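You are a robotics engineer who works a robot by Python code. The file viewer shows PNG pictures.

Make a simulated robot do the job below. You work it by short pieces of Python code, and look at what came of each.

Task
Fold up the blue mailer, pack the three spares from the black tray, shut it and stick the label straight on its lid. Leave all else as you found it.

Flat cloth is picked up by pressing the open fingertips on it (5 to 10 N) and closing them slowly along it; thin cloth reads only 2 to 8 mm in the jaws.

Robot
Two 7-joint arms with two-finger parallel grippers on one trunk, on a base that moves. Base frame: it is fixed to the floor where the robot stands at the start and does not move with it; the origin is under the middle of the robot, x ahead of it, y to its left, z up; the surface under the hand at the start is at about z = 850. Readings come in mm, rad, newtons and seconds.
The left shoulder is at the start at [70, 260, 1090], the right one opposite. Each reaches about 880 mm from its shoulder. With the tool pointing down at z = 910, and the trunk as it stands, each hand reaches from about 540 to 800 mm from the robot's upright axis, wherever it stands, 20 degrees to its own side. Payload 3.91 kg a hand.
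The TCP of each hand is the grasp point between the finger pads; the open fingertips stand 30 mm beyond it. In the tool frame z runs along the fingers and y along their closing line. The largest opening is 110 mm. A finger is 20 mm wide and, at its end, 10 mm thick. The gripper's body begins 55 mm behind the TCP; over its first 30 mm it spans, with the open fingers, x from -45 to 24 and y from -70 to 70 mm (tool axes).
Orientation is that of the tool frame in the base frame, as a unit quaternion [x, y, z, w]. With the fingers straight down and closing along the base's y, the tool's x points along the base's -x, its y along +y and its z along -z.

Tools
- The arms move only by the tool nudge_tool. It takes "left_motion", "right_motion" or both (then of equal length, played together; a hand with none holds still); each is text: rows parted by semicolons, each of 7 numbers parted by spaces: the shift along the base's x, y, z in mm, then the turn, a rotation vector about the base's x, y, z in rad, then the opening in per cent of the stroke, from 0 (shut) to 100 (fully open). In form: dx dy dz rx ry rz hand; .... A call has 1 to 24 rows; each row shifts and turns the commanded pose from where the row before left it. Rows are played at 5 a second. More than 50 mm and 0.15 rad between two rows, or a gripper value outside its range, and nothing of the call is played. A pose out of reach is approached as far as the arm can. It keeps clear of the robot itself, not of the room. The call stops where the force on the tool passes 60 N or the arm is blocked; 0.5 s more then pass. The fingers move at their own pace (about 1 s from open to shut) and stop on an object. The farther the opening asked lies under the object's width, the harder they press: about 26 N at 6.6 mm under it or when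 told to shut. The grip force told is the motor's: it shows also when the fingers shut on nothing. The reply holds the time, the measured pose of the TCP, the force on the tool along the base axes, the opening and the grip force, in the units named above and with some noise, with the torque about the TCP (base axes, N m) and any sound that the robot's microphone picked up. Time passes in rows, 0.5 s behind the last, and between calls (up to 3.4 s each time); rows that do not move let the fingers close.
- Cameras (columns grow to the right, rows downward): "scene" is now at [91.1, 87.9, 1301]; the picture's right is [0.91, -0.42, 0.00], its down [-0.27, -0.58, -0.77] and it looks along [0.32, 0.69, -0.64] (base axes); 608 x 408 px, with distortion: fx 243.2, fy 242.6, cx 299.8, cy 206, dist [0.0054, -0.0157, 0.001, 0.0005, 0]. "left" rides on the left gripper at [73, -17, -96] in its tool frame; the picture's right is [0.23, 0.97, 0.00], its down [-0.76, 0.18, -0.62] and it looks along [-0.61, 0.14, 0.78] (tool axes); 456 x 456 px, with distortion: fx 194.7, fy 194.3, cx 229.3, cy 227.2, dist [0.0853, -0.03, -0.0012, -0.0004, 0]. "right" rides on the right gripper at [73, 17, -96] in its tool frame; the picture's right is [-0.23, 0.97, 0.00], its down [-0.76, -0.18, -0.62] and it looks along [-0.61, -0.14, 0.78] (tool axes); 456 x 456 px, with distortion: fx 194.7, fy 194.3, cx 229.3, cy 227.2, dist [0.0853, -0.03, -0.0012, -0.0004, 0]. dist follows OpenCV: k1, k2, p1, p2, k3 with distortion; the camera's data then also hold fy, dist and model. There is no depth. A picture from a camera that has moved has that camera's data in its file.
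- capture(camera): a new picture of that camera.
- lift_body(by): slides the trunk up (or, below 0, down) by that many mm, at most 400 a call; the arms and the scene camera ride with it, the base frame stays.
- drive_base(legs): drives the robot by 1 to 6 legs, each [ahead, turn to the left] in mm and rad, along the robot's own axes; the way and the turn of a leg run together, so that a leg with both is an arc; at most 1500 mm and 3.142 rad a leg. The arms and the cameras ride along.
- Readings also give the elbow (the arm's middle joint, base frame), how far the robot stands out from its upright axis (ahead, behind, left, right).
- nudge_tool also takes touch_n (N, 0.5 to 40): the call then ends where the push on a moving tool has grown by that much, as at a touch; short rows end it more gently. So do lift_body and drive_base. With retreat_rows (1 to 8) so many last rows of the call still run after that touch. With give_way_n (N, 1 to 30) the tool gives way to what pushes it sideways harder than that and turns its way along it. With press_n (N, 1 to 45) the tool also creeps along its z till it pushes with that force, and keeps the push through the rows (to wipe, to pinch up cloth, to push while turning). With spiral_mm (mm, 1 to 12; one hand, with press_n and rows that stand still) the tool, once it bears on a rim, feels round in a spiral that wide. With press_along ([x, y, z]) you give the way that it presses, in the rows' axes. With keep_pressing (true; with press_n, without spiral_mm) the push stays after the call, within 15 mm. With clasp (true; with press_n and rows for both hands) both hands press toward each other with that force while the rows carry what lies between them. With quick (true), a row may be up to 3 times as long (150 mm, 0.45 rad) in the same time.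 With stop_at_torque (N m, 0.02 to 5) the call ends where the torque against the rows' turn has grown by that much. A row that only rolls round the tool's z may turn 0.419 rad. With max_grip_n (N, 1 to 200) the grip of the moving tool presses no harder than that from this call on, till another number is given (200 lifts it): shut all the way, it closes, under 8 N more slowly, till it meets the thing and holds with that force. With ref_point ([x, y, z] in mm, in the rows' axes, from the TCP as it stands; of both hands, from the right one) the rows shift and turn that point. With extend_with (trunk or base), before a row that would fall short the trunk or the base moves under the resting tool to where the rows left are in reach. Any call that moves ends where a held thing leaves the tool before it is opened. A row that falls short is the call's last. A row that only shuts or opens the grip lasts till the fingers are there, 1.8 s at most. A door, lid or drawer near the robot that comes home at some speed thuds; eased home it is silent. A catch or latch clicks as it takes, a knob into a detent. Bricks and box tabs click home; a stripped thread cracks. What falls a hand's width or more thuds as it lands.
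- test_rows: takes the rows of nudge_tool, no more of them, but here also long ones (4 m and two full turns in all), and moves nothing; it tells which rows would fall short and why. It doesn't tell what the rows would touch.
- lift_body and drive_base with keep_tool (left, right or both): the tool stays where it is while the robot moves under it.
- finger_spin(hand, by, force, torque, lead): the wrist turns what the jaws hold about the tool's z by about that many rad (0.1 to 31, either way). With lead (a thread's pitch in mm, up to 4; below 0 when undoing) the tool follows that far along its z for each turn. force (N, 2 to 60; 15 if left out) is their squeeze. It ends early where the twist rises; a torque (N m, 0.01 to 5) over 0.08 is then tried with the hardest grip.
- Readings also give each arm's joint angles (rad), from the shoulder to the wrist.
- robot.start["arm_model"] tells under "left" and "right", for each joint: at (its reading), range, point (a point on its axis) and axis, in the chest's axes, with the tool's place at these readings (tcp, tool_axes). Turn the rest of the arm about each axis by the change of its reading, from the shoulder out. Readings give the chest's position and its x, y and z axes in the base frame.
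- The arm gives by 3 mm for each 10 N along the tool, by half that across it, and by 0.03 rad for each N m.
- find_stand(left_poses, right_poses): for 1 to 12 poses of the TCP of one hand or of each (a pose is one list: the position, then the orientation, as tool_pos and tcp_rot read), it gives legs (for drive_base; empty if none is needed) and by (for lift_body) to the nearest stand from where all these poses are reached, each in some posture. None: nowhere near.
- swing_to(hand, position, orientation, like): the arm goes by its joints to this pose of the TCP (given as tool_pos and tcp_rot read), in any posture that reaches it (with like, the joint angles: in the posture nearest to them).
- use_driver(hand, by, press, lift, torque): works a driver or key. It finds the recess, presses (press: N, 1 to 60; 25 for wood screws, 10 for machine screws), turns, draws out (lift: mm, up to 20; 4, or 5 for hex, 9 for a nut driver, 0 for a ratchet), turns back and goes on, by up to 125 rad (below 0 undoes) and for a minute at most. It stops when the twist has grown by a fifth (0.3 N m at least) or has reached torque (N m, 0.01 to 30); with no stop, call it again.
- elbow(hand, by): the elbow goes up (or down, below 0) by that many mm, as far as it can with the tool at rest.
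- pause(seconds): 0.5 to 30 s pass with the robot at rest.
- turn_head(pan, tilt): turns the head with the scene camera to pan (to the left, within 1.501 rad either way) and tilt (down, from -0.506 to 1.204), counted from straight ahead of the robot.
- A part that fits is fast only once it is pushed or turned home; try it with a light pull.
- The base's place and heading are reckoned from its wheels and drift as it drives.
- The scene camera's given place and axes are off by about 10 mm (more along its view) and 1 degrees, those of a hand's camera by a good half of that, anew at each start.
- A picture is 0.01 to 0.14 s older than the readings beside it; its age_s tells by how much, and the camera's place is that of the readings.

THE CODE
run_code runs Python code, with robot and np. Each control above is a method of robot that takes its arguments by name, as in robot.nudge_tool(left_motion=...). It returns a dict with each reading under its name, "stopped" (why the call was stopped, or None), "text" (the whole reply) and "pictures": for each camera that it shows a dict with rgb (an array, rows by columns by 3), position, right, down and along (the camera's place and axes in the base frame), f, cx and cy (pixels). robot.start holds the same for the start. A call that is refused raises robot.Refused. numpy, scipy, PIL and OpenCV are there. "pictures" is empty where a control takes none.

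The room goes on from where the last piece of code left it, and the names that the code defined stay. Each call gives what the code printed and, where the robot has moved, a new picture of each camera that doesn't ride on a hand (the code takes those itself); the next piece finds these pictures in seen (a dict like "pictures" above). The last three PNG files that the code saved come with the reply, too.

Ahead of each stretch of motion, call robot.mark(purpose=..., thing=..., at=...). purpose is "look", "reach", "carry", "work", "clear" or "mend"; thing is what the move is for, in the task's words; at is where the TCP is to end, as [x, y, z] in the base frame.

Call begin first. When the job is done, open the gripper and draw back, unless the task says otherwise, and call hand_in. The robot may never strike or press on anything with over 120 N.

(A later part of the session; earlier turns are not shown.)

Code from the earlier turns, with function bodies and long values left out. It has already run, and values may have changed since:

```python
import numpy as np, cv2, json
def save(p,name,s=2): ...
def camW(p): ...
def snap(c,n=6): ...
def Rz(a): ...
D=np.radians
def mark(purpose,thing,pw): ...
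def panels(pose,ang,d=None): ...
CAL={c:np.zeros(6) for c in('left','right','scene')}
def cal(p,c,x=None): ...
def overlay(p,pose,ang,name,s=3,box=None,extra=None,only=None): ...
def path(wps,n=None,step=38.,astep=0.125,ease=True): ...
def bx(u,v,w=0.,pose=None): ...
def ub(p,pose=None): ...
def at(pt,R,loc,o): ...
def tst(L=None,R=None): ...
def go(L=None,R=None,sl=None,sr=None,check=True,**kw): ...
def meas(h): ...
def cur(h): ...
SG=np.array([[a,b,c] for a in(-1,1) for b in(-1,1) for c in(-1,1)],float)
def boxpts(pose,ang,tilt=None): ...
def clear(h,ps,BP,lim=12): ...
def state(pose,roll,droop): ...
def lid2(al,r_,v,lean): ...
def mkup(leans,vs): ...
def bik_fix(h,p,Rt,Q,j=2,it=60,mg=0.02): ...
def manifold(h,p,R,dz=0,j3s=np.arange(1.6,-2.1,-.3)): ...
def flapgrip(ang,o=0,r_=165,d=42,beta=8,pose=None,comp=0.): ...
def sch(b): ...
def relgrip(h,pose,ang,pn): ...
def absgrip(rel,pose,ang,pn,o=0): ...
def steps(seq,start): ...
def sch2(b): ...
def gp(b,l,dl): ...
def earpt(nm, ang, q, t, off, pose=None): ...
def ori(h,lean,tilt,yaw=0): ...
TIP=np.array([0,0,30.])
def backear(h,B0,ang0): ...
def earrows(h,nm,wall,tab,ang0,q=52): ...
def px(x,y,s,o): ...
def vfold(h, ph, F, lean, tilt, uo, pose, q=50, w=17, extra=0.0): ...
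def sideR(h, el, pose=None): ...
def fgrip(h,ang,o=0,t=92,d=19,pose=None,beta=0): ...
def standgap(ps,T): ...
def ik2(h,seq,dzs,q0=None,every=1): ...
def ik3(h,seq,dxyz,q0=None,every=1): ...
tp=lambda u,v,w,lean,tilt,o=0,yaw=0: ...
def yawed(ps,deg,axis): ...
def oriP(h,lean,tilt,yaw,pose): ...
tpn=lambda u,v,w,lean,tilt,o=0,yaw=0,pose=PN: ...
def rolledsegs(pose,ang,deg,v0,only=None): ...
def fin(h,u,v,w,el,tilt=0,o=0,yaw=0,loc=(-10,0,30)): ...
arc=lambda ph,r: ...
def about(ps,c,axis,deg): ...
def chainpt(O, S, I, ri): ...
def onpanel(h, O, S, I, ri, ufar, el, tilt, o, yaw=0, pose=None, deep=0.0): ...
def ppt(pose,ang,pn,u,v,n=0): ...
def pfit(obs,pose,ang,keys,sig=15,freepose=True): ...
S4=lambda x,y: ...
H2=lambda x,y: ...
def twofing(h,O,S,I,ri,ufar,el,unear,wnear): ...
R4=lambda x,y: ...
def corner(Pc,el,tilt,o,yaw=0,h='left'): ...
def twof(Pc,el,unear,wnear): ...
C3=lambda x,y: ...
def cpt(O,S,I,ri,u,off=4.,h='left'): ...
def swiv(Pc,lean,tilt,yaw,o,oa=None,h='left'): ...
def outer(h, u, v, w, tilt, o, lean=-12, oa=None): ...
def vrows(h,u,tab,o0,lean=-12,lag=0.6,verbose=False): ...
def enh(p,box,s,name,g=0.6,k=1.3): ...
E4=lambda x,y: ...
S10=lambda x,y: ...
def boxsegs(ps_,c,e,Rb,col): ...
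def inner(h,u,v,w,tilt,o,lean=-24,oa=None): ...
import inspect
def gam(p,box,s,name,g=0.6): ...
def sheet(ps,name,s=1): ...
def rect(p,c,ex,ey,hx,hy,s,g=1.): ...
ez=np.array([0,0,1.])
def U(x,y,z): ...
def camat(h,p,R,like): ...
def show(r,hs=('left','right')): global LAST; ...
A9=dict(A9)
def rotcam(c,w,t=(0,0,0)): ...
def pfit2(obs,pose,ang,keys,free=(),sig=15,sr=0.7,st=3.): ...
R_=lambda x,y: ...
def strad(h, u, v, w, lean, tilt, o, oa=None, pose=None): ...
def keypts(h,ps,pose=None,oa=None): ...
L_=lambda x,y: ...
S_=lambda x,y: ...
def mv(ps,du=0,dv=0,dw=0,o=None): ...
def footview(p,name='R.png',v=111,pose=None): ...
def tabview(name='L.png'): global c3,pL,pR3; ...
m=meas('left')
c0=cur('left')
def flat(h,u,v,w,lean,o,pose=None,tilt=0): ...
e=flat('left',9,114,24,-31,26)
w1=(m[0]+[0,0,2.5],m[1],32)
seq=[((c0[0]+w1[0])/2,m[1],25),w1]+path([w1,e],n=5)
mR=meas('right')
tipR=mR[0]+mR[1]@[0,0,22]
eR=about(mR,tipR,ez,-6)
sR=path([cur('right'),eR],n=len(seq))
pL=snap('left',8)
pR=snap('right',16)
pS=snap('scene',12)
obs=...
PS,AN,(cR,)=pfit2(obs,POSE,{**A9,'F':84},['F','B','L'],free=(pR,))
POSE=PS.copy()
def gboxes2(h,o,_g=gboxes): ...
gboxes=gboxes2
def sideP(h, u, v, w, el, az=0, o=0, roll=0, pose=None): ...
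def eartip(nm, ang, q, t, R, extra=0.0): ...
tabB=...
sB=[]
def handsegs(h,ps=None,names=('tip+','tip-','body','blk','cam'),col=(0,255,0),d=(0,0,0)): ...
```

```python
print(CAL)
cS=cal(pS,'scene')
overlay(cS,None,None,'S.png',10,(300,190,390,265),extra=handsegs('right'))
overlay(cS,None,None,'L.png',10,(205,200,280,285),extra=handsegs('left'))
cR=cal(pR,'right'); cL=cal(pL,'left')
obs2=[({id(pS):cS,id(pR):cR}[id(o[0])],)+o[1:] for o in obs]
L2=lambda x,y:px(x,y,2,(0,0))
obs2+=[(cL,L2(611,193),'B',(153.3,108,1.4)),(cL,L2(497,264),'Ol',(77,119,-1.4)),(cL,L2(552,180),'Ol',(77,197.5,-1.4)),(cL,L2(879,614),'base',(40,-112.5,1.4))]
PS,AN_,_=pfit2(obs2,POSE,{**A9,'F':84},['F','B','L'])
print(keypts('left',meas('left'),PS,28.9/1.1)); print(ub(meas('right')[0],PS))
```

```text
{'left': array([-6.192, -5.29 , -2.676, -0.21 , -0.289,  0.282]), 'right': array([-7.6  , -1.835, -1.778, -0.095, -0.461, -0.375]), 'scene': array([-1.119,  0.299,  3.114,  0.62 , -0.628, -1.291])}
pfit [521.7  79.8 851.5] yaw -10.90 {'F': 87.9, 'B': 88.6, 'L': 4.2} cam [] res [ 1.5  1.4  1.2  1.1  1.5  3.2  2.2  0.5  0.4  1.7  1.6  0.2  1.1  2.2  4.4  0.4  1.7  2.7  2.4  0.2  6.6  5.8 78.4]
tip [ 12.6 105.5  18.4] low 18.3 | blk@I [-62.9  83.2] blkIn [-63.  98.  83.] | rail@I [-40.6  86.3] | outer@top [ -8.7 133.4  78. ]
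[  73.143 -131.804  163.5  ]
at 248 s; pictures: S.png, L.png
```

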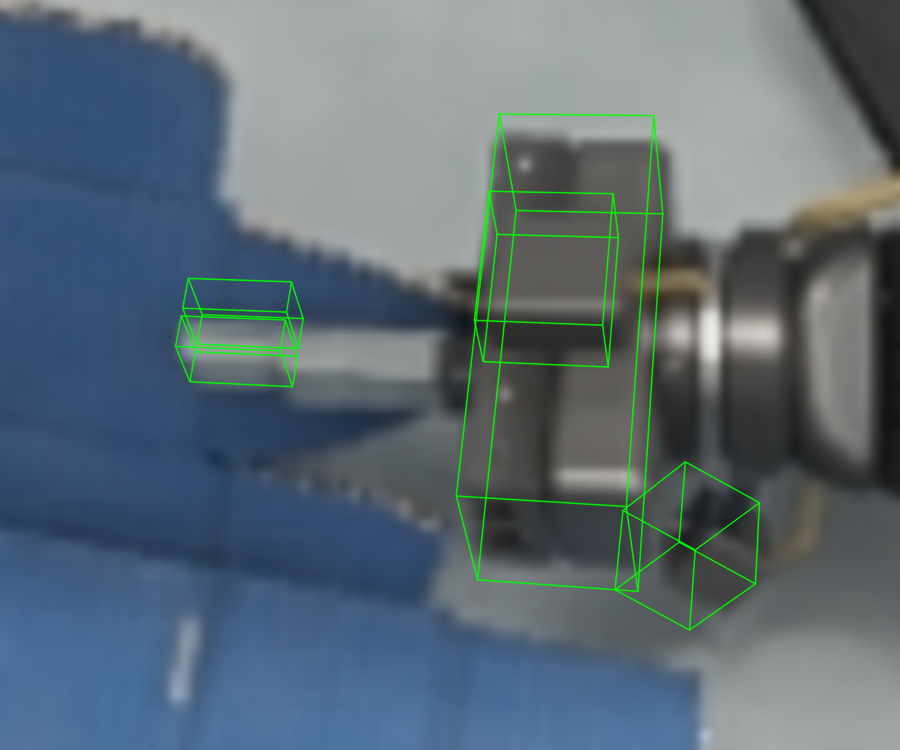

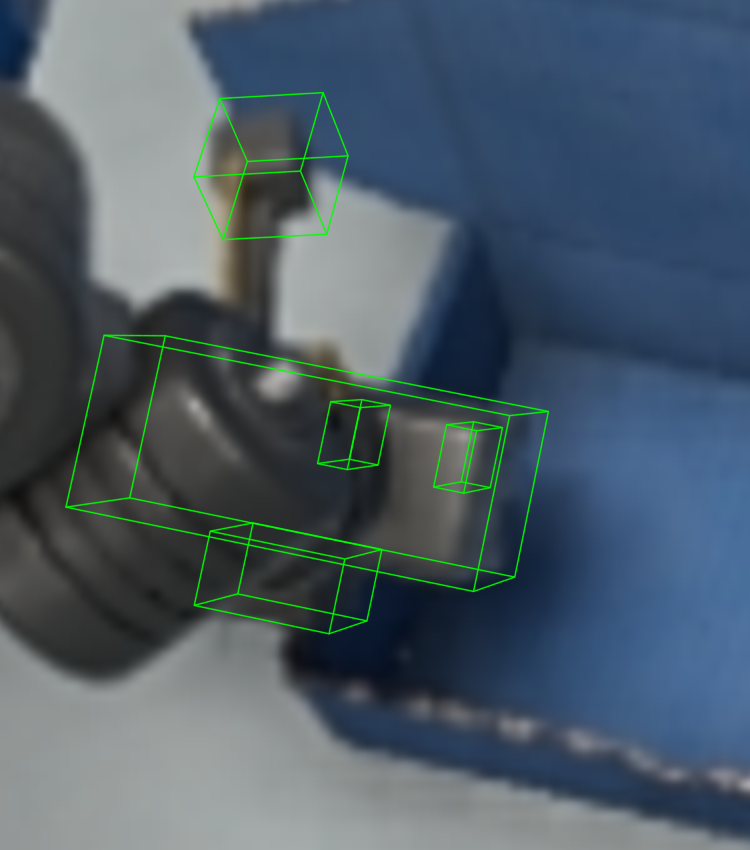

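```python
def sn(c,n=8): return cal(snap(c,n),c)
PS,AN_,_=pfit2(obs2[:-1]+[(cL,L2(879,614),'base',(-40,-112.5,1.4))],POSE,{**A9,'F':84},['F','B','L'])
POSE=PS.copy(); AN.update(F=85,B=90,L=2.5)
for el,az,roll in((55,30,0),(50,25,0),(48,25,20),(48,25,-20),(50,35,0),(45,20,0),(50,28,-15),(50,28,15)):
    a_={**AN,'eBr':138}; R=sideP('right',0,0,0,el,az,roll=roll)[1]; ps_=eartip('eBr',a_,52,18,R)
    print(el,az,roll,clear('right',ps_,boxpts(POSE,a_),18))
for el,az,roll in((55,0,0),(55,10,0),(55,-10,0),(60,0,0),(50,0,0),(55,0,20),(55,0,-20)):
    a_={**AN,'eBr':68,'eFr':138}; R=sideP('right',0,0,0,el,az,roll=roll)[1]; ps_=eartip('eFr',a_,52,18,R)
    print('F',el,az,roll,ub(ps_[0]+R@TIP).round(0),clear('right',ps_,boxpts(POSE,a_),18))
```

```text
pfit [523.2  79.4 851.5] yaw -10.80 {'F': 87.0, 'B': 89.6, 'L': 3.3} cam [] res [1.3 1.7 1.  1.  1.7 3.1 2.2 0.6 0.1 1.6 1.2 0.1 1.1 1.7 3.6 0.5 1.6 2.6 1.8 0.2 5.  8.6 2.1]
55 30 0 table 14(tip+) tip-/eBr:1 tip+/eBr:4 body/dr:4 tip+/base:11 tip-/base:11 fing-/eBr:14 cam/eFr:16
50 25 0 table 13(tip+) tip-/eBr:1 body/dr:3 tip+/eBr:5 tip+/base:10 tip-/base:10 fing-/eBr:15
48 25 20 table 11(tip-) tip-/eBr:0 cam/eFr:1 tip+/eBr:2 tip-/base:8 tip+/base:10 fing-/eBr:17
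48 25 -20 table 11(tip+) tip-/eBr:1 tip+/eBr:6 body/dr:8 tip+/base:8 tip-/base:10 fing-/eBr:15
50 35 0 table 13(tip+) cam/eFr:-2 tip-/eBr:1 tip+/eBr:3 tip-/base:10 tip+/base:10 body/dr:12 fing-/eBr:16
45 20 0 table 12(tip+) tip-/eBr:1 body/dr:2 tip+/eBr:5 tip-/base:9 tip+/base:10 fing-/eBr:16
50 28 -15 table 12(tip+) tip-/eBr:1 tip+/eBr:5 body/dr:7 tip+/base:9 tip-/base:10 fing-/eBr:15
50 28 15 table 12(tip-) tip-/eBr:0 cam/eFr:1 tip+/eBr:2 tip-/base:9 tip+/base:10 fing-/eBr:16 body/dr:16
F 55 0 0 [-33. -87.  22.] table 18(tip+) tip+/eFr:0 tip-/eFr:8 fing+/eFr:9 tip+/base:15 tip-/base:15 body/eBr:17
F 55 10 0 [-33. -87.  22.] table 18(tip+) tip+/eFr:1 fing+/eFr:7 tip-/eFr:9 tip+/base:15 tip-/base:15 body/F:18
F 55 -10 0 [-34. -87.  22.] table 18(tip+) tip+/eFr:1 tip-/eFr:6 body/eBr:10 fing+/eFr:12 tip-/base:15 tip+/base:15
F 60 0 0 [-33. -87.  22.] table 18(tip+) tip+/eFr:0 tip-/eFr:8 fing+/eFr:8 tip+/base:16 tip-/base:16 body/eBr:18
F 50 0 0 [-34. -87.  22.] table 17(tip+) tip+/eFr:0 tip-/eFr:8 fing+/eFr:10 tip+/base:14 tip-/base:14 body/eBr:16
F 55 0 20 [-34. -86.  22.] table 16(tip-) tip+/eFr:1 tip-/eFr:9 fing+/eFr:10 tip-/base:13 tip+/base:15 body/eBr:16
F 55 0 -20 [-33. -87.  22.] table 16(tip+) tip+/eFr:1 tip-/eFr:5 fing+/eFr:10 tip+/base:13 tip-/base:15 fing-/eFr:17 body/eBr:18
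at 248 s; pictures: none, as the robot has not moved
```

```python
tabB=[(0,50,-4,0,52,24,-14),(3,50,-4,0,52,24,0),(20,50,-2,0,52,22,0),(40,51,2,-2,52,20,0),(60,52,7,-5,52,19,0),(80,53,13,-8,52,18,0),(100,54,21,-11,52,18,0),(118,55,27,-13,52,18,0),(132,55,31,-15,52,18,0),(139,55,33,-15,52,18,0)]
def mkear(nm,tab,ang):
    out=[]
    for ph,el,az,ro,q_,t,ex_ in tab:
        a_={**ang,nm:ph}; R=sideP('right',0,0,0,el,az,roll=ro)[1]; out.append((eartip(nm,a_,q_,t,R,ex_),a_))
    return out
sB=mkear('eBr',tabB,AN)
m=meas('right'); c0=cur('right'); mo=(m[0],m[1],16)
out1=(m[0]-m[1][:,2]*55,m[1],16); out2=at(bx(82,-198,168),sideP('right',0,0,0,24,0)[1],TIP,14)
wps=[mo,out1,out2,sideP('right',101,198,105,40,-3,o=0),sB[0][0]]
sR=[c0,c0,c0,mo]+path(wps,step=42,astep=.13)
BP=boxpts(POSE,AN)
for x in sR[3:]: print(ub(x[0]+x[1]@TIP).round(0),round(x[2]),clear('right',x,BP,12))
mL=meas('left'); sL=[mv(mL,0,0,-2,o=8),mv(mL,0,0,-4,o=0),mv(mL,0,0,-6,o=0),mv(mL,0,0,-9,o=0),mv(mL,0,0,-11,o=0)]
print(steps(sR,c0),len(sR),tst(sL,sR))
q=ik3('right',sR,[0,0,0],every=3)
```

```text
[  71. -103.  156.] 16 table 92(cam) body/dr:2 tip-/L:5 tip-/dr:5 fing-/dr:6 blk/dr:6 car/dr:6 car/dr:8
[  70. -124.  163.] 16 table 99(cam) tip-/dr:4 fing-/dr:5 fing+/dr:9 tip+/dr:10
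[  72. -158.  170.] 16 table 107(cam) tip-/dr:6 tip+/dr:8 fing-/dr:9 fing+/dr:10
[  80. -193.  169.] 15 table 124(cam) tip+/dr:10
[  85. -198.  161.] 11 table 135(cam) 
[  94. -198.  134.] 5 table 127(cam) 
[ 101. -198.  102.] 0 table 96(tip+) 
[ 104. -189.   70.] 0 table 64(tip+) 
[ 104. -176.   40.] 0 table 35(tip+) 
[ 103. -168.   24.] 0 table 19(tip+) fing+/eBr:12
(np.float64(34.89917506511898), 0.11343257512237508) 13 every row is in reach
   0 [ 569.  -63. 1014.] q [ 0.57  0.61 -1.05  1.58 -0.53  0.26  0.57] err 0.0 0.000 elbow [ 340. -456. 1157.] wrist [ 536. -242. 1068.] stand 122
   3 [ 569.  -63. 1015.] q [ 0.56  0.61 -1.04  1.57 -0.52  0.29  0.56] err 0.0 0.000 elbow [ 338. -455. 1155.] wrist [ 535. -244. 1064.] stand 122
   6 [ 560. -152. 1031.] q [ 0.58  0.81 -1.01  1.69 -0.6   0.3   0.65] err 0.0 0.000 elbow [ 317. -518. 1198.] wrist [ 527. -326. 1101.] stand 107
   9 [ 583. -157.  973.] q [ 0.75  0.71 -1.15  1.54 -0.8   0.11  0.62] err 0.0 0.000 elbow [ 368. -487. 1209.] wrist [ 563. -300. 1096.] stand 123
   12 [ 590. -124.  898.] q [ 0.78  0.53 -1.26  1.31 -0.81 -0.02  0.55] err 0.0 0.000 elbow [ 396. -428. 1186.] wrist [ 576. -246. 1044.] stand 133
at 248 s; pictures: scene
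```

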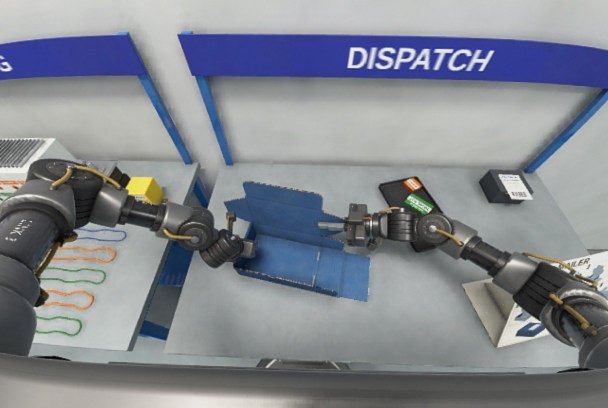

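```python
mark('reach','mailer right back ear',sR[-1][0])
r=go(L=sL,R=sR)
pR=sn('right'); pS=sn('scene')
overlay(pR,POSE,AN,'R.png',2); overlay(pS,POSE,AN,'S.png',6,(220,170,400,310))
```

```text
t 252.1 stopped: None chest z 1421.4
  L [548.9 194.  900.3] z [ 0.47  -0.086 -0.878] y [-0.188 -0.982 -0.004] F [-3.7 -1.  27.4] M [-0.05  0.29 -0.23] op 8.9 26.1 q [ 1.19  0.52 -2.17  1.8  -0.44 -0.87 -0.83]
  R [ 590.  -124.2  897.5] z [ 0.082  0.646 -0.759] y [-0.993  0.121 -0.005] F [ 0.6 -0.1 -0.1] M [-0.04 -0.02  0.  ] op 0.1 19.2 q [ 0.78  0.53 -1.26  1.29 -0.8   0.    0.53]
at 252 s; pictures: scene, R.png, S.png
```

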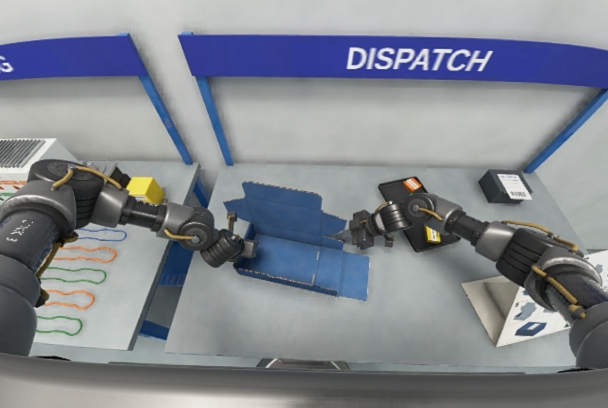

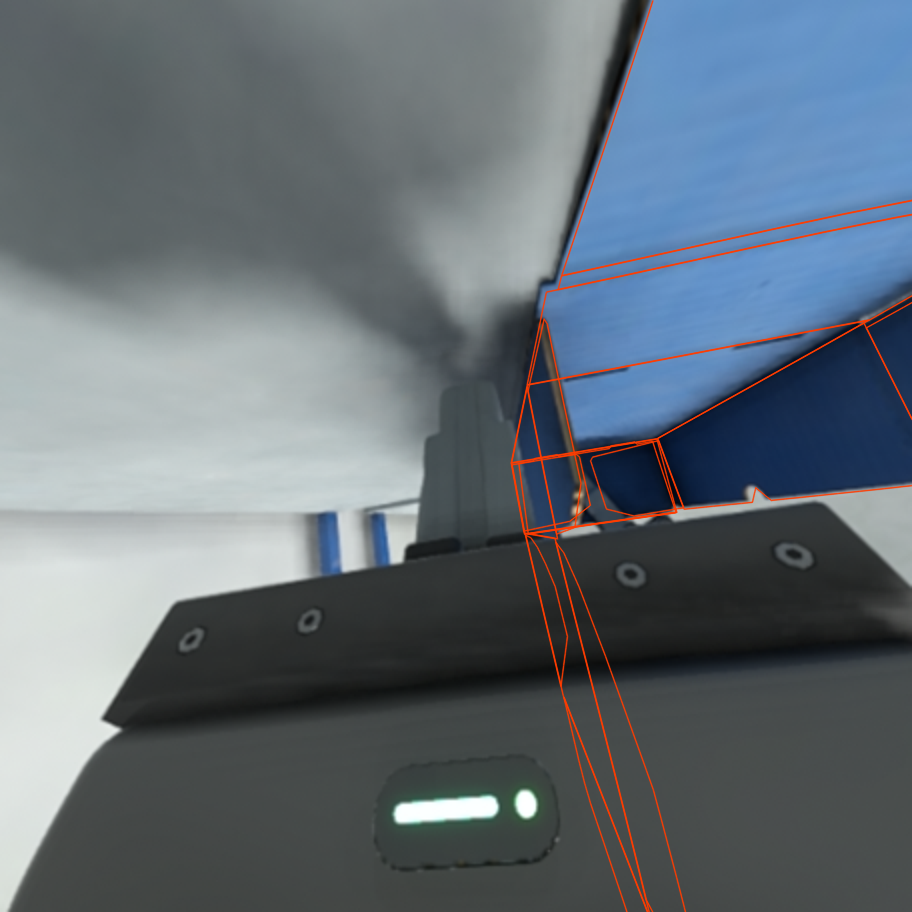

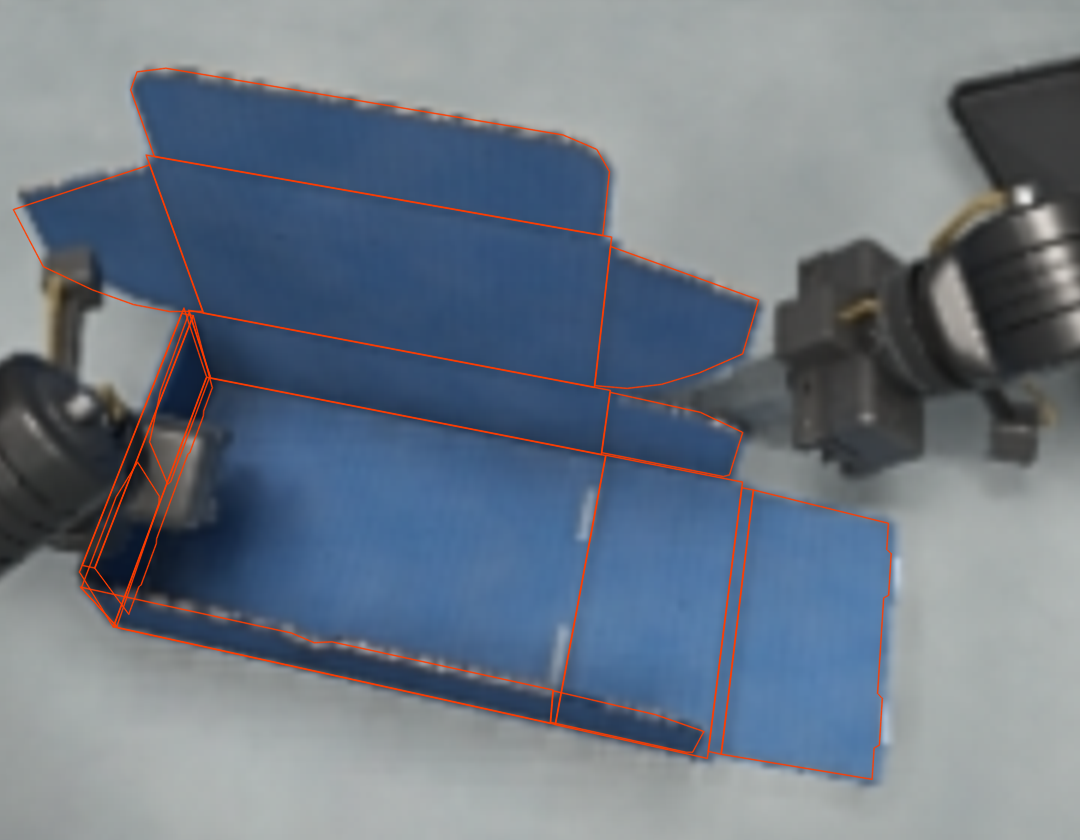

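```python
sR=path([cur('right')]+[x[0] for x in sB[1:-1]],n=13)
print(steps(sR,cur('right')))
mark('work','mailer right back ear: fold it in',sB[-1][0][0])
r=go(R=sR)
pR=sn('right'); pS=sn('scene'); a_={**AN,'eBr':132}
overlay(pR,POSE,a_,'R.png',2); overlay(pS,POSE,a_,'S.png',6,(220,170,400,310))
```

```text
(np.float64(14.167696276921966), 0.04595068028224482)
t 255.1 stopped: None chest z 1421.2
  L [549.  194.1 900.1] z [ 0.47  -0.086 -0.878] y [-0.188 -0.982 -0.004] F [-3.3 -0.5 25.8] M [-0.14  0.03 -0.26] op 8.9 25.6 q [ 1.19  0.52 -2.17  1.8  -0.44 -0.87 -0.83]
  R [524.3 -28.7 892.4] z [ 0.384  0.427 -0.819] y [-0.86   0.488 -0.149] F [-0.5 -0.5  0.4] M [-0.02 -0.05  0.01] op 0.1 19.2 q [ 0.55  0.41 -1.27  1.68 -0.48 -0.81  0.78]
at 255 s; pictures: scene, R.png, S.png
```

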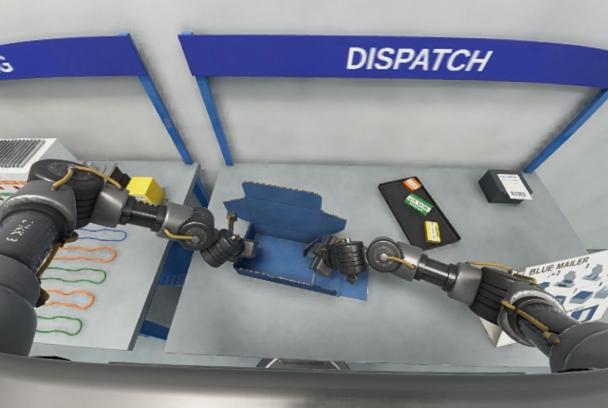

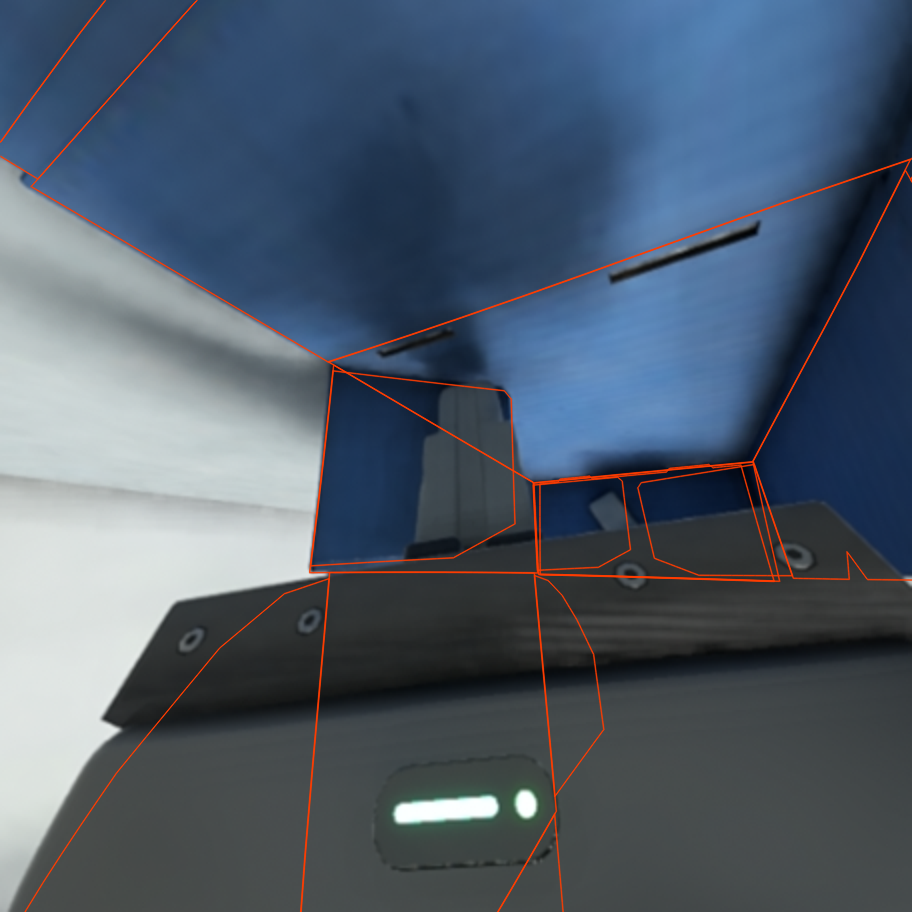

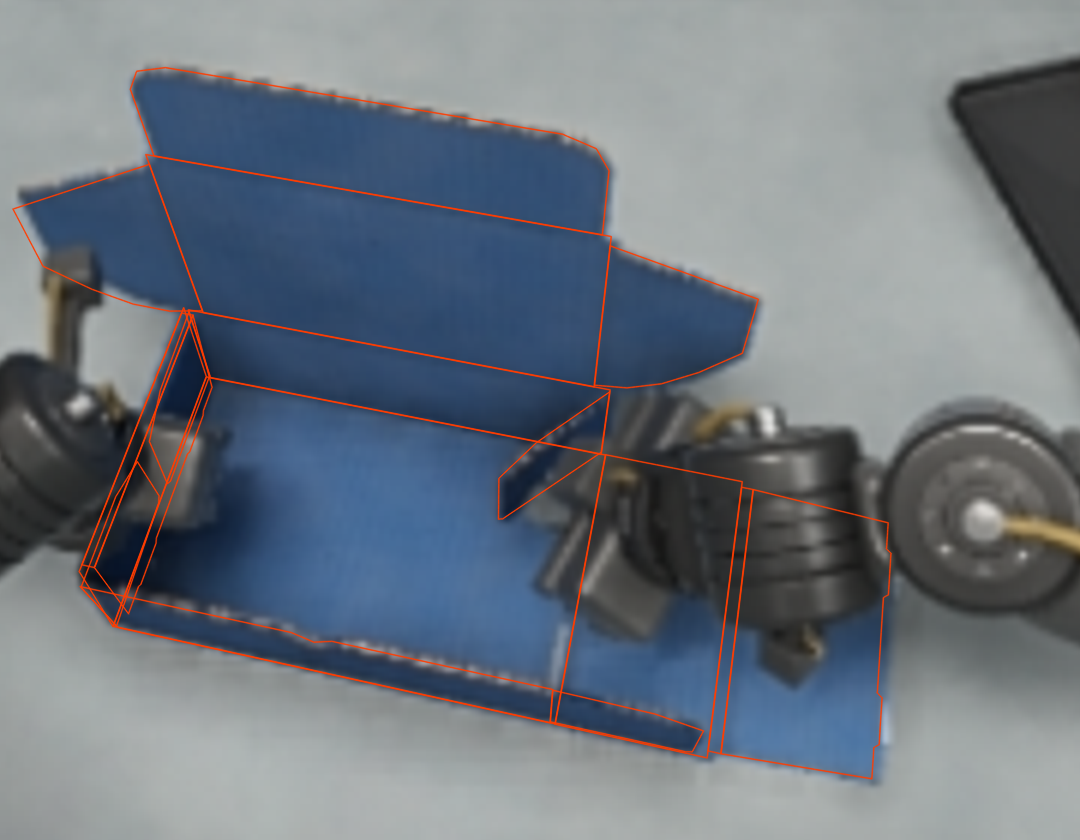

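```python
ext=mkear('eBr',[(ph,55,33+(ph-139)*.3,-15,52,18,0) for ph in (136,140,144,148,152)],AN)
r=go(R=[x[0] for x in ext],touch_n=2.5)
m=meas('right'); print(ub(m[0]+m[1]@TIP).round(1),[ub(x[0][0]+x[0][1]@TIP).round(0).tolist() for x in ext])
tabF=[(0,52,6,0,52,24,-14),(3,52,6,0,52,24,0),(20,52,6,0,52,22,0),(40,53,6,0,52,20,0),(60,54,6,0,52,18,0),(80,55,6,0,52,16,0),(100,56,6,0,52,15,0),(118,57,6,0,52,15,0),(131,57,6,0,52,15,0)]
AN['eBr']=70
sF=mkear('eFr',tabF,AN)
wps=[cur('right'),sideP('right',8,112,26,55,22,roll=-10),sideP('right',-22,160,36,53,8,roll=-3),sideP('right',-62,208,36,52,4),sideP('right',-98,203,30,52,5),sF[0][0]]
sR=path(wps,step=36); BP=boxpts(POSE,AN)
for x in sR: print(ub(x[0]+x[1]@TIP).round(0),clear('right',x,BP,14))
for x,a_ in sF: print(a_['eFr'],ub(x[0]+x[1]@TIP).round(0),clear('right',x,boxpts(POSE,a_),12))
q=ik3('right',sR+[x[0] for x in sF],[0,0,0],every=3)
```

```text
t 256.6 stopped: None chest z 1421.2
  L [549.  194.2 900. ] z [ 0.469 -0.085 -0.879] y [-0.186 -0.983 -0.004] F [-3.1 -1.8 28.6] M [ 0.07  0.77 -0.11] op 8.9 26.2 q [ 1.19  0.52 -2.17  1.8  -0.45 -0.87 -0.83]
  R [534.4 -16.4 895.1] z [ 0.421  0.39  -0.819] y [-0.81   0.567 -0.147] F [-0.6 -0.9  0.6] M [-0.03  0.   -0.03] op 0.1 19.0 q [ 0.54  0.36 -1.25  1.65 -0.45 -0.88  0.81]
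[ 39.2 -78.2  19. ] [[31.0, -88.0, 18.0], [33.0, -85.0, 18.0], [35.0, -82.0, 18.0], [38.0, -79.0, 18.0], [40.0, -77.0, 18.0]]
[ 29. -88.  21.] table 16(tip+) fing-/eBr:3 body/dr:9 car/eBr:12 fing+/eBr:12 tip+/base:13
[  11. -109.   25.] table 20(tip+) fing-/eBr:-5 tip-/eBr:4 fing+/eBr:8 tip+/eBr:10 body/eFr:12
[  -6. -134.   32.] table 27(tip+) tip-/eBr:4 fing-/eBr:6
[ -23. -161.   36.] table 31(tip+) 
[ -41. -192.   36.] table 31(tip+) 
[ -65. -208.   36.] table 31(tip+) tip+/eFr:11
[ -98. -204.   30.] table 26(tip+) tip-/eFr:9
[-103. -184.   25.] table 20(tip+) fing-/eFr:8 tip-/eFr:11
[-106. -168.   22.] table 17(tip+) fing-/eFr:10 tip-/eFr:14
0 [-106. -168.   22.] table 17(tip+) fing-/eFr:10
3 [ -89. -169.   23.] table 18(tip+) fing-/eFr:-3 tip-/eFr:0 tip+/eFr:10 fing+/eFr:10
20 [ -75. -170.   22.] table 18(tip+) tip-/eFr:1 fing-/eFr:2 tip+/eFr:9
40 [ -56. -166.   22.] table 17(tip+) tip-/eFr:1 tip+/eFr:7 fing-/eFr:8
60 [ -40. -154.   21.] table 17(tip+) tip-/eFr:1 tip+/eFr:4
80 [ -29. -136.   20.] table 16(tip+) tip-/eFr:1 tip+/eFr:2
100 [ -25. -119.   20.] table 15(tip+) tip+/eFr:1 tip-/eFr:3
118 [ -26. -104.   20.] table 16(tip+) tip+/eFr:1 tip-/eFr:6 fing+/eFr:11
131 [-30. -93.  19.] table 15(tip+) tip+/eFr:1 tip-/eFr:8 fing+/eFr:9
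   0 [523. -25. 897.] q [ 0.54  0.4  -1.25  1.69 -0.5  -0.84  0.81] err 0.0 0.000 elbow [ 341. -381. 1117.] wrist [ 450. -105. 1053.] stand 164
   3 [465. -92. 911.] q [ 0.52  0.64 -1.23  1.86 -0.66 -0.53  0.78] err 0.0 0.000 elbow [ 318. -464. 1149.] wrist [ 428. -200. 1063.] stand 142
   6 [ 384. -120.  905.] q [ 0.36  0.78 -1.25  2.02 -0.52 -0.55  0.67] err 0.0 0.000 elbow [ 259. -505. 1152.] wrist [ 352. -233. 1055.] stand 169
   9 [382. -84. 897.] q [ 0.35  0.68 -1.26  1.98 -0.5  -0.63  0.67] err 0.0 0.000 elbow [ 264. -476. 1130.] wrist [ 349. -196. 1046.] stand 174
   12 [432. -90. 897.] q [ 0.45  0.65 -1.24  1.89 -0.61 -0.55  0.75] err 0.0 0.000 elbow [ 296. -467. 1139.] wrist [ 398. -199. 1049.] stand 153
   15 [471. -49. 896.] q [ 0.56  0.5  -1.25  1.75 -0.73 -0.59  0.84] err 0.0 0.000 elbow [ 340. -417. 1133.] wrist [ 441. -151. 1053.] stand 145
   17 [472. -22. 896.] q [ 0.57  0.43 -1.26  1.72 -0.76 -0.63  0.88] err 0.0 0.000 elbow [ 350. -392. 1127.] wrist [ 442. -121. 1055.] stand 154
at 257 s; pictures: scene
```

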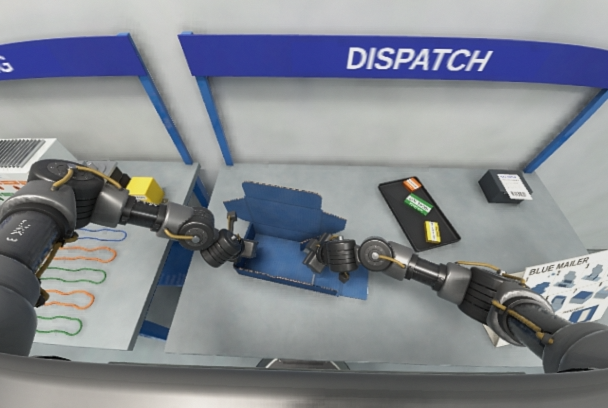

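```python
pR=sn('right'); pS=sn('scene'); a_={**AN,'eBr':150}
overlay(pR,POSE,a_,'R.png',4,(120,100,400,320),only=['eBr','base']); overlay(pS,POSE,a_,'S.png',10,(280,210,370,290),only=['eBr','base'])
```

```text
at 257 s; pictures: R.png, S.png
```

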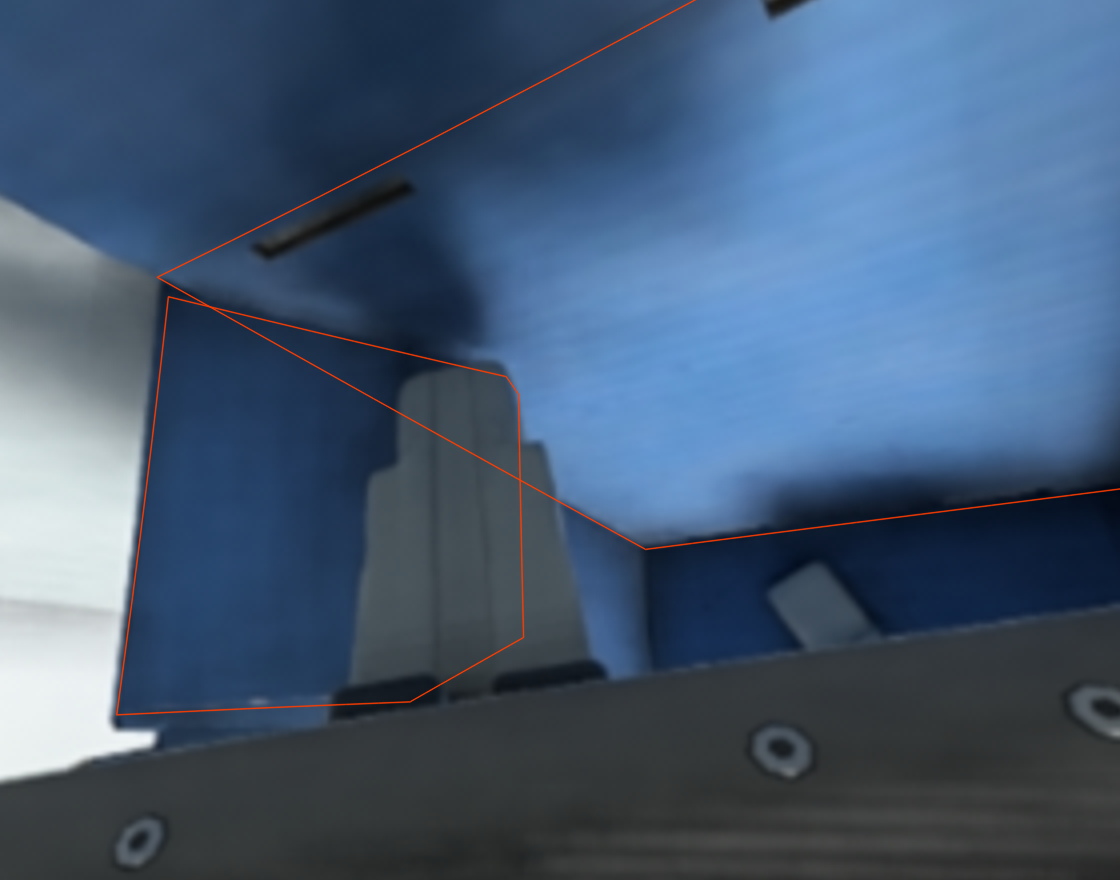

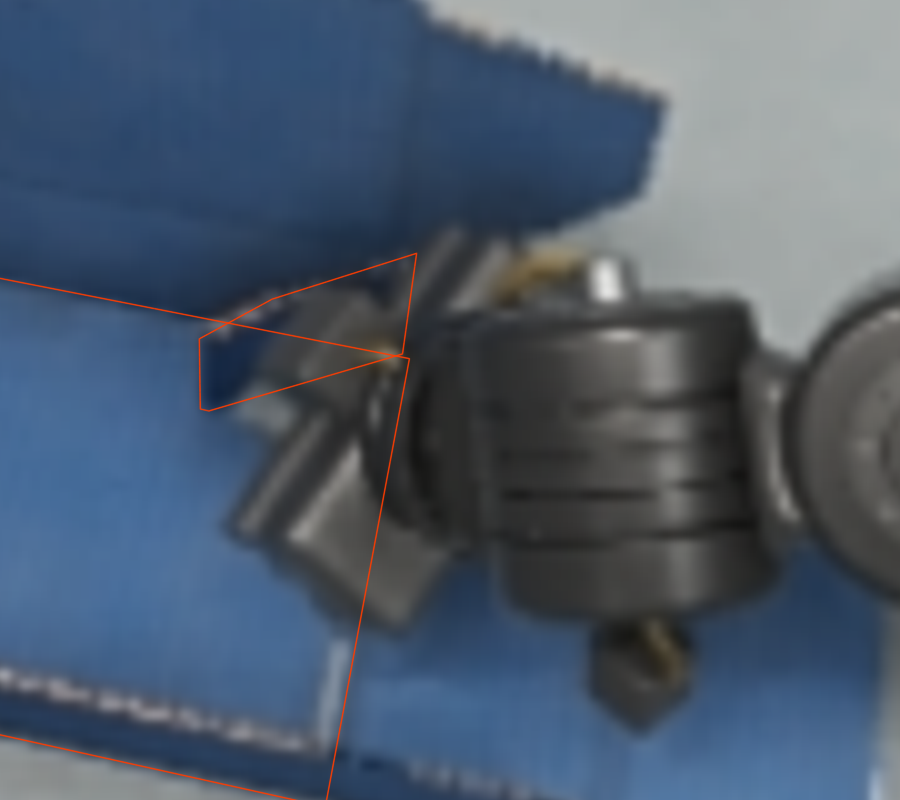

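```python
AN['eBr']=84
wps=[cur('right'),sideP('right',14,88,25,57,26,roll=-11),sideP('right',-12,112,30,56,14,roll=-6),sideP('right',-28,165,36,53,6,roll=-2),sideP('right',-62,209,36,52,4),sideP('right',-99,204,30,52,5),sF[0][0]]
sR=path(wps,step=36); BP=boxpts(POSE,AN)
for x in sR: print(ub(x[0]+x[1]@TIP).round(0),clear('right',x,BP,14))
mark('reach','mailer right front ear',sR[-1][0])
r=go(R=sR)
pR=sn('right'); pS=sn('scene')
overlay(pR,POSE,AN,'R.png',2); overlay(pS,POSE,AN,'S.png',6,(220,170,400,310))
```

```text
[ 28. -81.  22.] table 17(tip+) fing-/eBr:-2 fing+/eBr:4 body/dr:9 tip-/eBr:13 tip+/base:14
[  8. -91.  26.] table 21(tip+) fing-/eBr:-4 tip-/eBr:5 fing+/eBr:6 tip+/eBr:9 body/eFr:11
[ -11. -110.   30.] table 25(tip+) fing-/eBr:4 tip-/eBr:6 body/eFr:10
[ -20. -137.   34.] table 29(tip+) 
[ -29. -167.   36.] table 31(tip+) 
[ -45. -196.   36.] table 31(tip+) 
[ -70. -210.   36.] table 31(tip+) tip+/eFr:11
[ -99. -204.   30.] table 25(tip+) tip-/eFr:10
[-103. -183.   25.] table 20(tip+) fing-/eFr:8 tip-/eFr:11
[-106. -168.   22.] table 17(tip+) fing-/eFr:10 tip-/eFr:14
t 259.5 stopped: None chest z 1421.3
  L [549.1 194.3 899.8] z [ 0.469 -0.085 -0.879] y [-0.186 -0.983 -0.004] F [-2.5 -0.6 27.1] M [-0.    0.39 -0.14] op 8.9 26.0 q [ 1.2   0.52 -2.17  1.8  -0.45 -0.87 -0.82]
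  R [382.8 -82.9 896.9] z [ 0.173  0.59  -0.789] y [-0.957  0.29   0.007] F [ 0.2 -0.8  0.9] M [-0.    0.02  0.  ] op 0.1 19.1 q [ 0.33  0.67 -1.23  1.98 -0.53 -0.63  0.67]
at 260 s; pictures: scene, R.png, S.png
```

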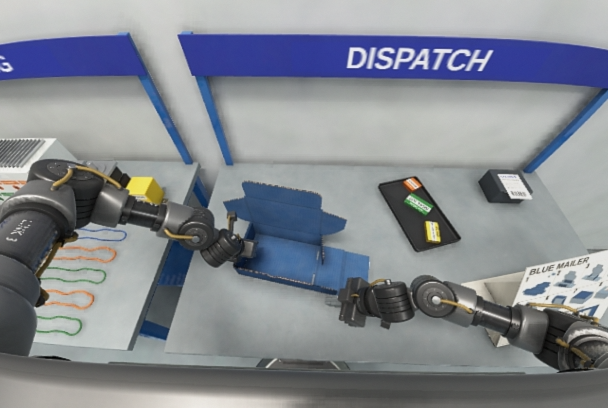

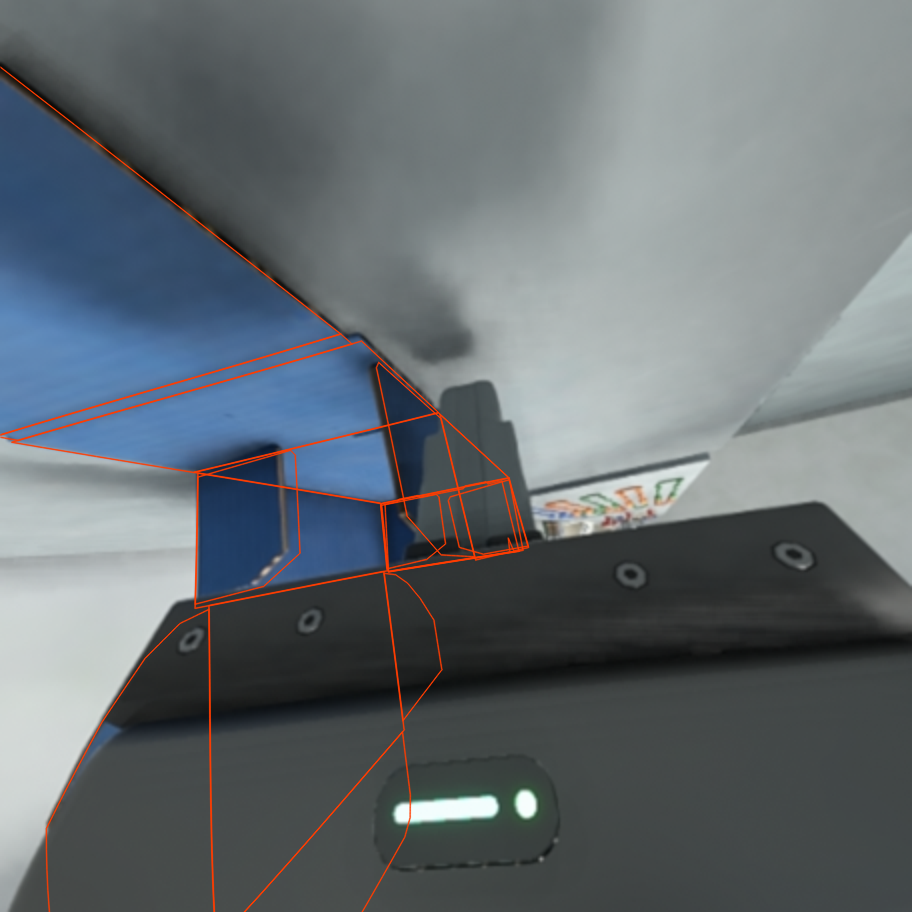

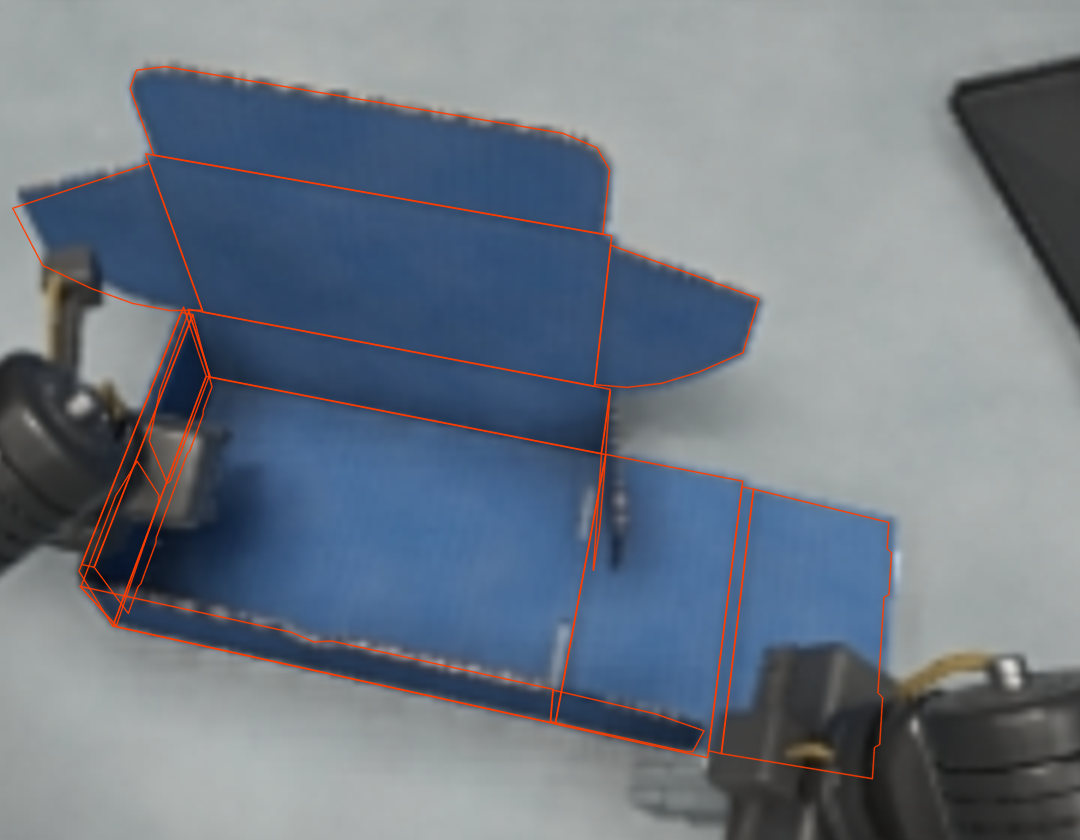

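```python
AN['eBr']=75
tabF=[(3,52,6,0,52,24,0),(20,52,6,0,52,22,0),(40,53,6,0,52,20,0),(60,54,6,0,52,18,0),(80,56,4,0,52,17,0),(100,58,2,0,52,17,0),(118,60,0,0,52,18,0),(134,61,-3,0,52,19,0),(146,62,-6,0,52,20,0)]
sF=mkear('eFr',tabF,AN); ext=mkear('eFr',[(ph,62,-6-(ph-146)*.3,0,52,20,0) for ph in (150,154,157,160)],AN)
for x,a_ in sF+ext: print(a_['eFr'],ub(x[0]+x[1]@TIP).round(0),clear('right',x,boxpts(POSE,a_),12))
sR=path([cur('right')]+[x[0] for x in sF],n=14); print(steps(sR,cur('right')))
```

```text
3 [ -89. -169.   23.] table 18(tip+) fing-/eFr:-3 tip-/eFr:0 tip+/eFr:10 fing+/eFr:10
20 [ -75. -170.   22.] table 18(tip+) tip-/eFr:1 fing-/eFr:2 tip+/eFr:9
40 [ -56. -166.   22.] table 17(tip+) tip-/eFr:1 tip+/eFr:7 fing-/eFr:8
60 [ -40. -154.   21.] table 17(tip+) tip-/eFr:1 tip+/eFr:4
80 [ -29. -136.   21.] table 17(tip+) tip-/eFr:1 tip+/eFr:2
100 [ -25. -119.   22.] table 18(tip+) tip+/eFr:1 tip-/eFr:3
118 [ -26. -104.   22.] table 19(tip+) tip+/eFr:0 tip-/eFr:5 fing+/eFr:11
134 [-31. -91.  23.] table 20(tip+) tip+/eFr:1 tip-/eFr:7 fing+/eFr:9
146 [-38. -81.  24.] table 20(tip+) tip+/eFr:0 fing+/eFr:7 tip-/eFr:8
150 [-40. -79.  23.] table 20(tip+) tip+/eFr:1 fing+/eFr:6 tip-/eFr:8
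154 [-43. -76.  23.] table 20(tip+) tip+/eFr:1 fing+/eFr:6 tip-/eFr:8
157 [-45. -74.  23.] table 20(tip+) tip+/eFr:1 fing+/eFr:6 tip-/eFr:9
160 [-48. -72.  23.] table 19(tip+) tip+/eFr:1 fing+/eFr:5 tip-/eFr:9
(np.float64(12.818703005907034), 0.04135939855745468)
at 260 s; pictures: none, as the robot has not moved
```

```python
mark('work','mailer right front ear: fold it in',ext[-1][0][0])
r=go(R=sR)
if r['stopped'] is None: r=go(R=[x[0] for x in ext],touch_n=2.5)
pR=sn('right'); pS=sn('scene'); a_={**AN,'eFr':160}
overlay(pR,POSE,a_,'R.png',2); overlay(pS,POSE,a_,'S.png',6,(220,170,400,310))
```

```text
t 263.2 stopped: None chest z 1421.4
  L [551.  192.9 898.7] z [ 0.468 -0.079 -0.88 ] y [-0.179 -0.984 -0.006] F [-1.5 -0.3 25.7] M [0.2  1.39 0.19] op 9.0 26.3 q [ 1.19  0.52 -2.16  1.8  -0.46 -0.87 -0.81]
  R [469.8  -9.1 902.4] z [ 0.053  0.47  -0.881] y [-0.995  0.094 -0.01 ] F [-0.2 -0.7  0.2] M [0.   0.03 0.03] op 0.1 19.2 q [ 0.67  0.35 -1.28  1.66 -0.97 -0.59  0.87]
t 264.4 stopped: None chest z 1421.4
  L [550.9 192.7 898.3] z [ 0.462 -0.082 -0.883] y [-0.182 -0.983 -0.004] F [ 0.8 -3.8 19.5] M [-0.21  0.18 -0.38] op 9.0 25.8 q [ 1.19  0.52 -2.16  1.8  -0.46 -0.87 -0.81]
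  R [463.2   2.8 898.7] z [ 0.007  0.467 -0.884] y [-1.     0.011 -0.002] F [0.5 0.3 1.6] M [-0.02 -0.02  0.01] op 0.1 19.0 q [ 0.69  0.31 -1.3   1.62 -1.   -0.56  0.83]
at 264 s; pictures: scene, R.png, S.png
```

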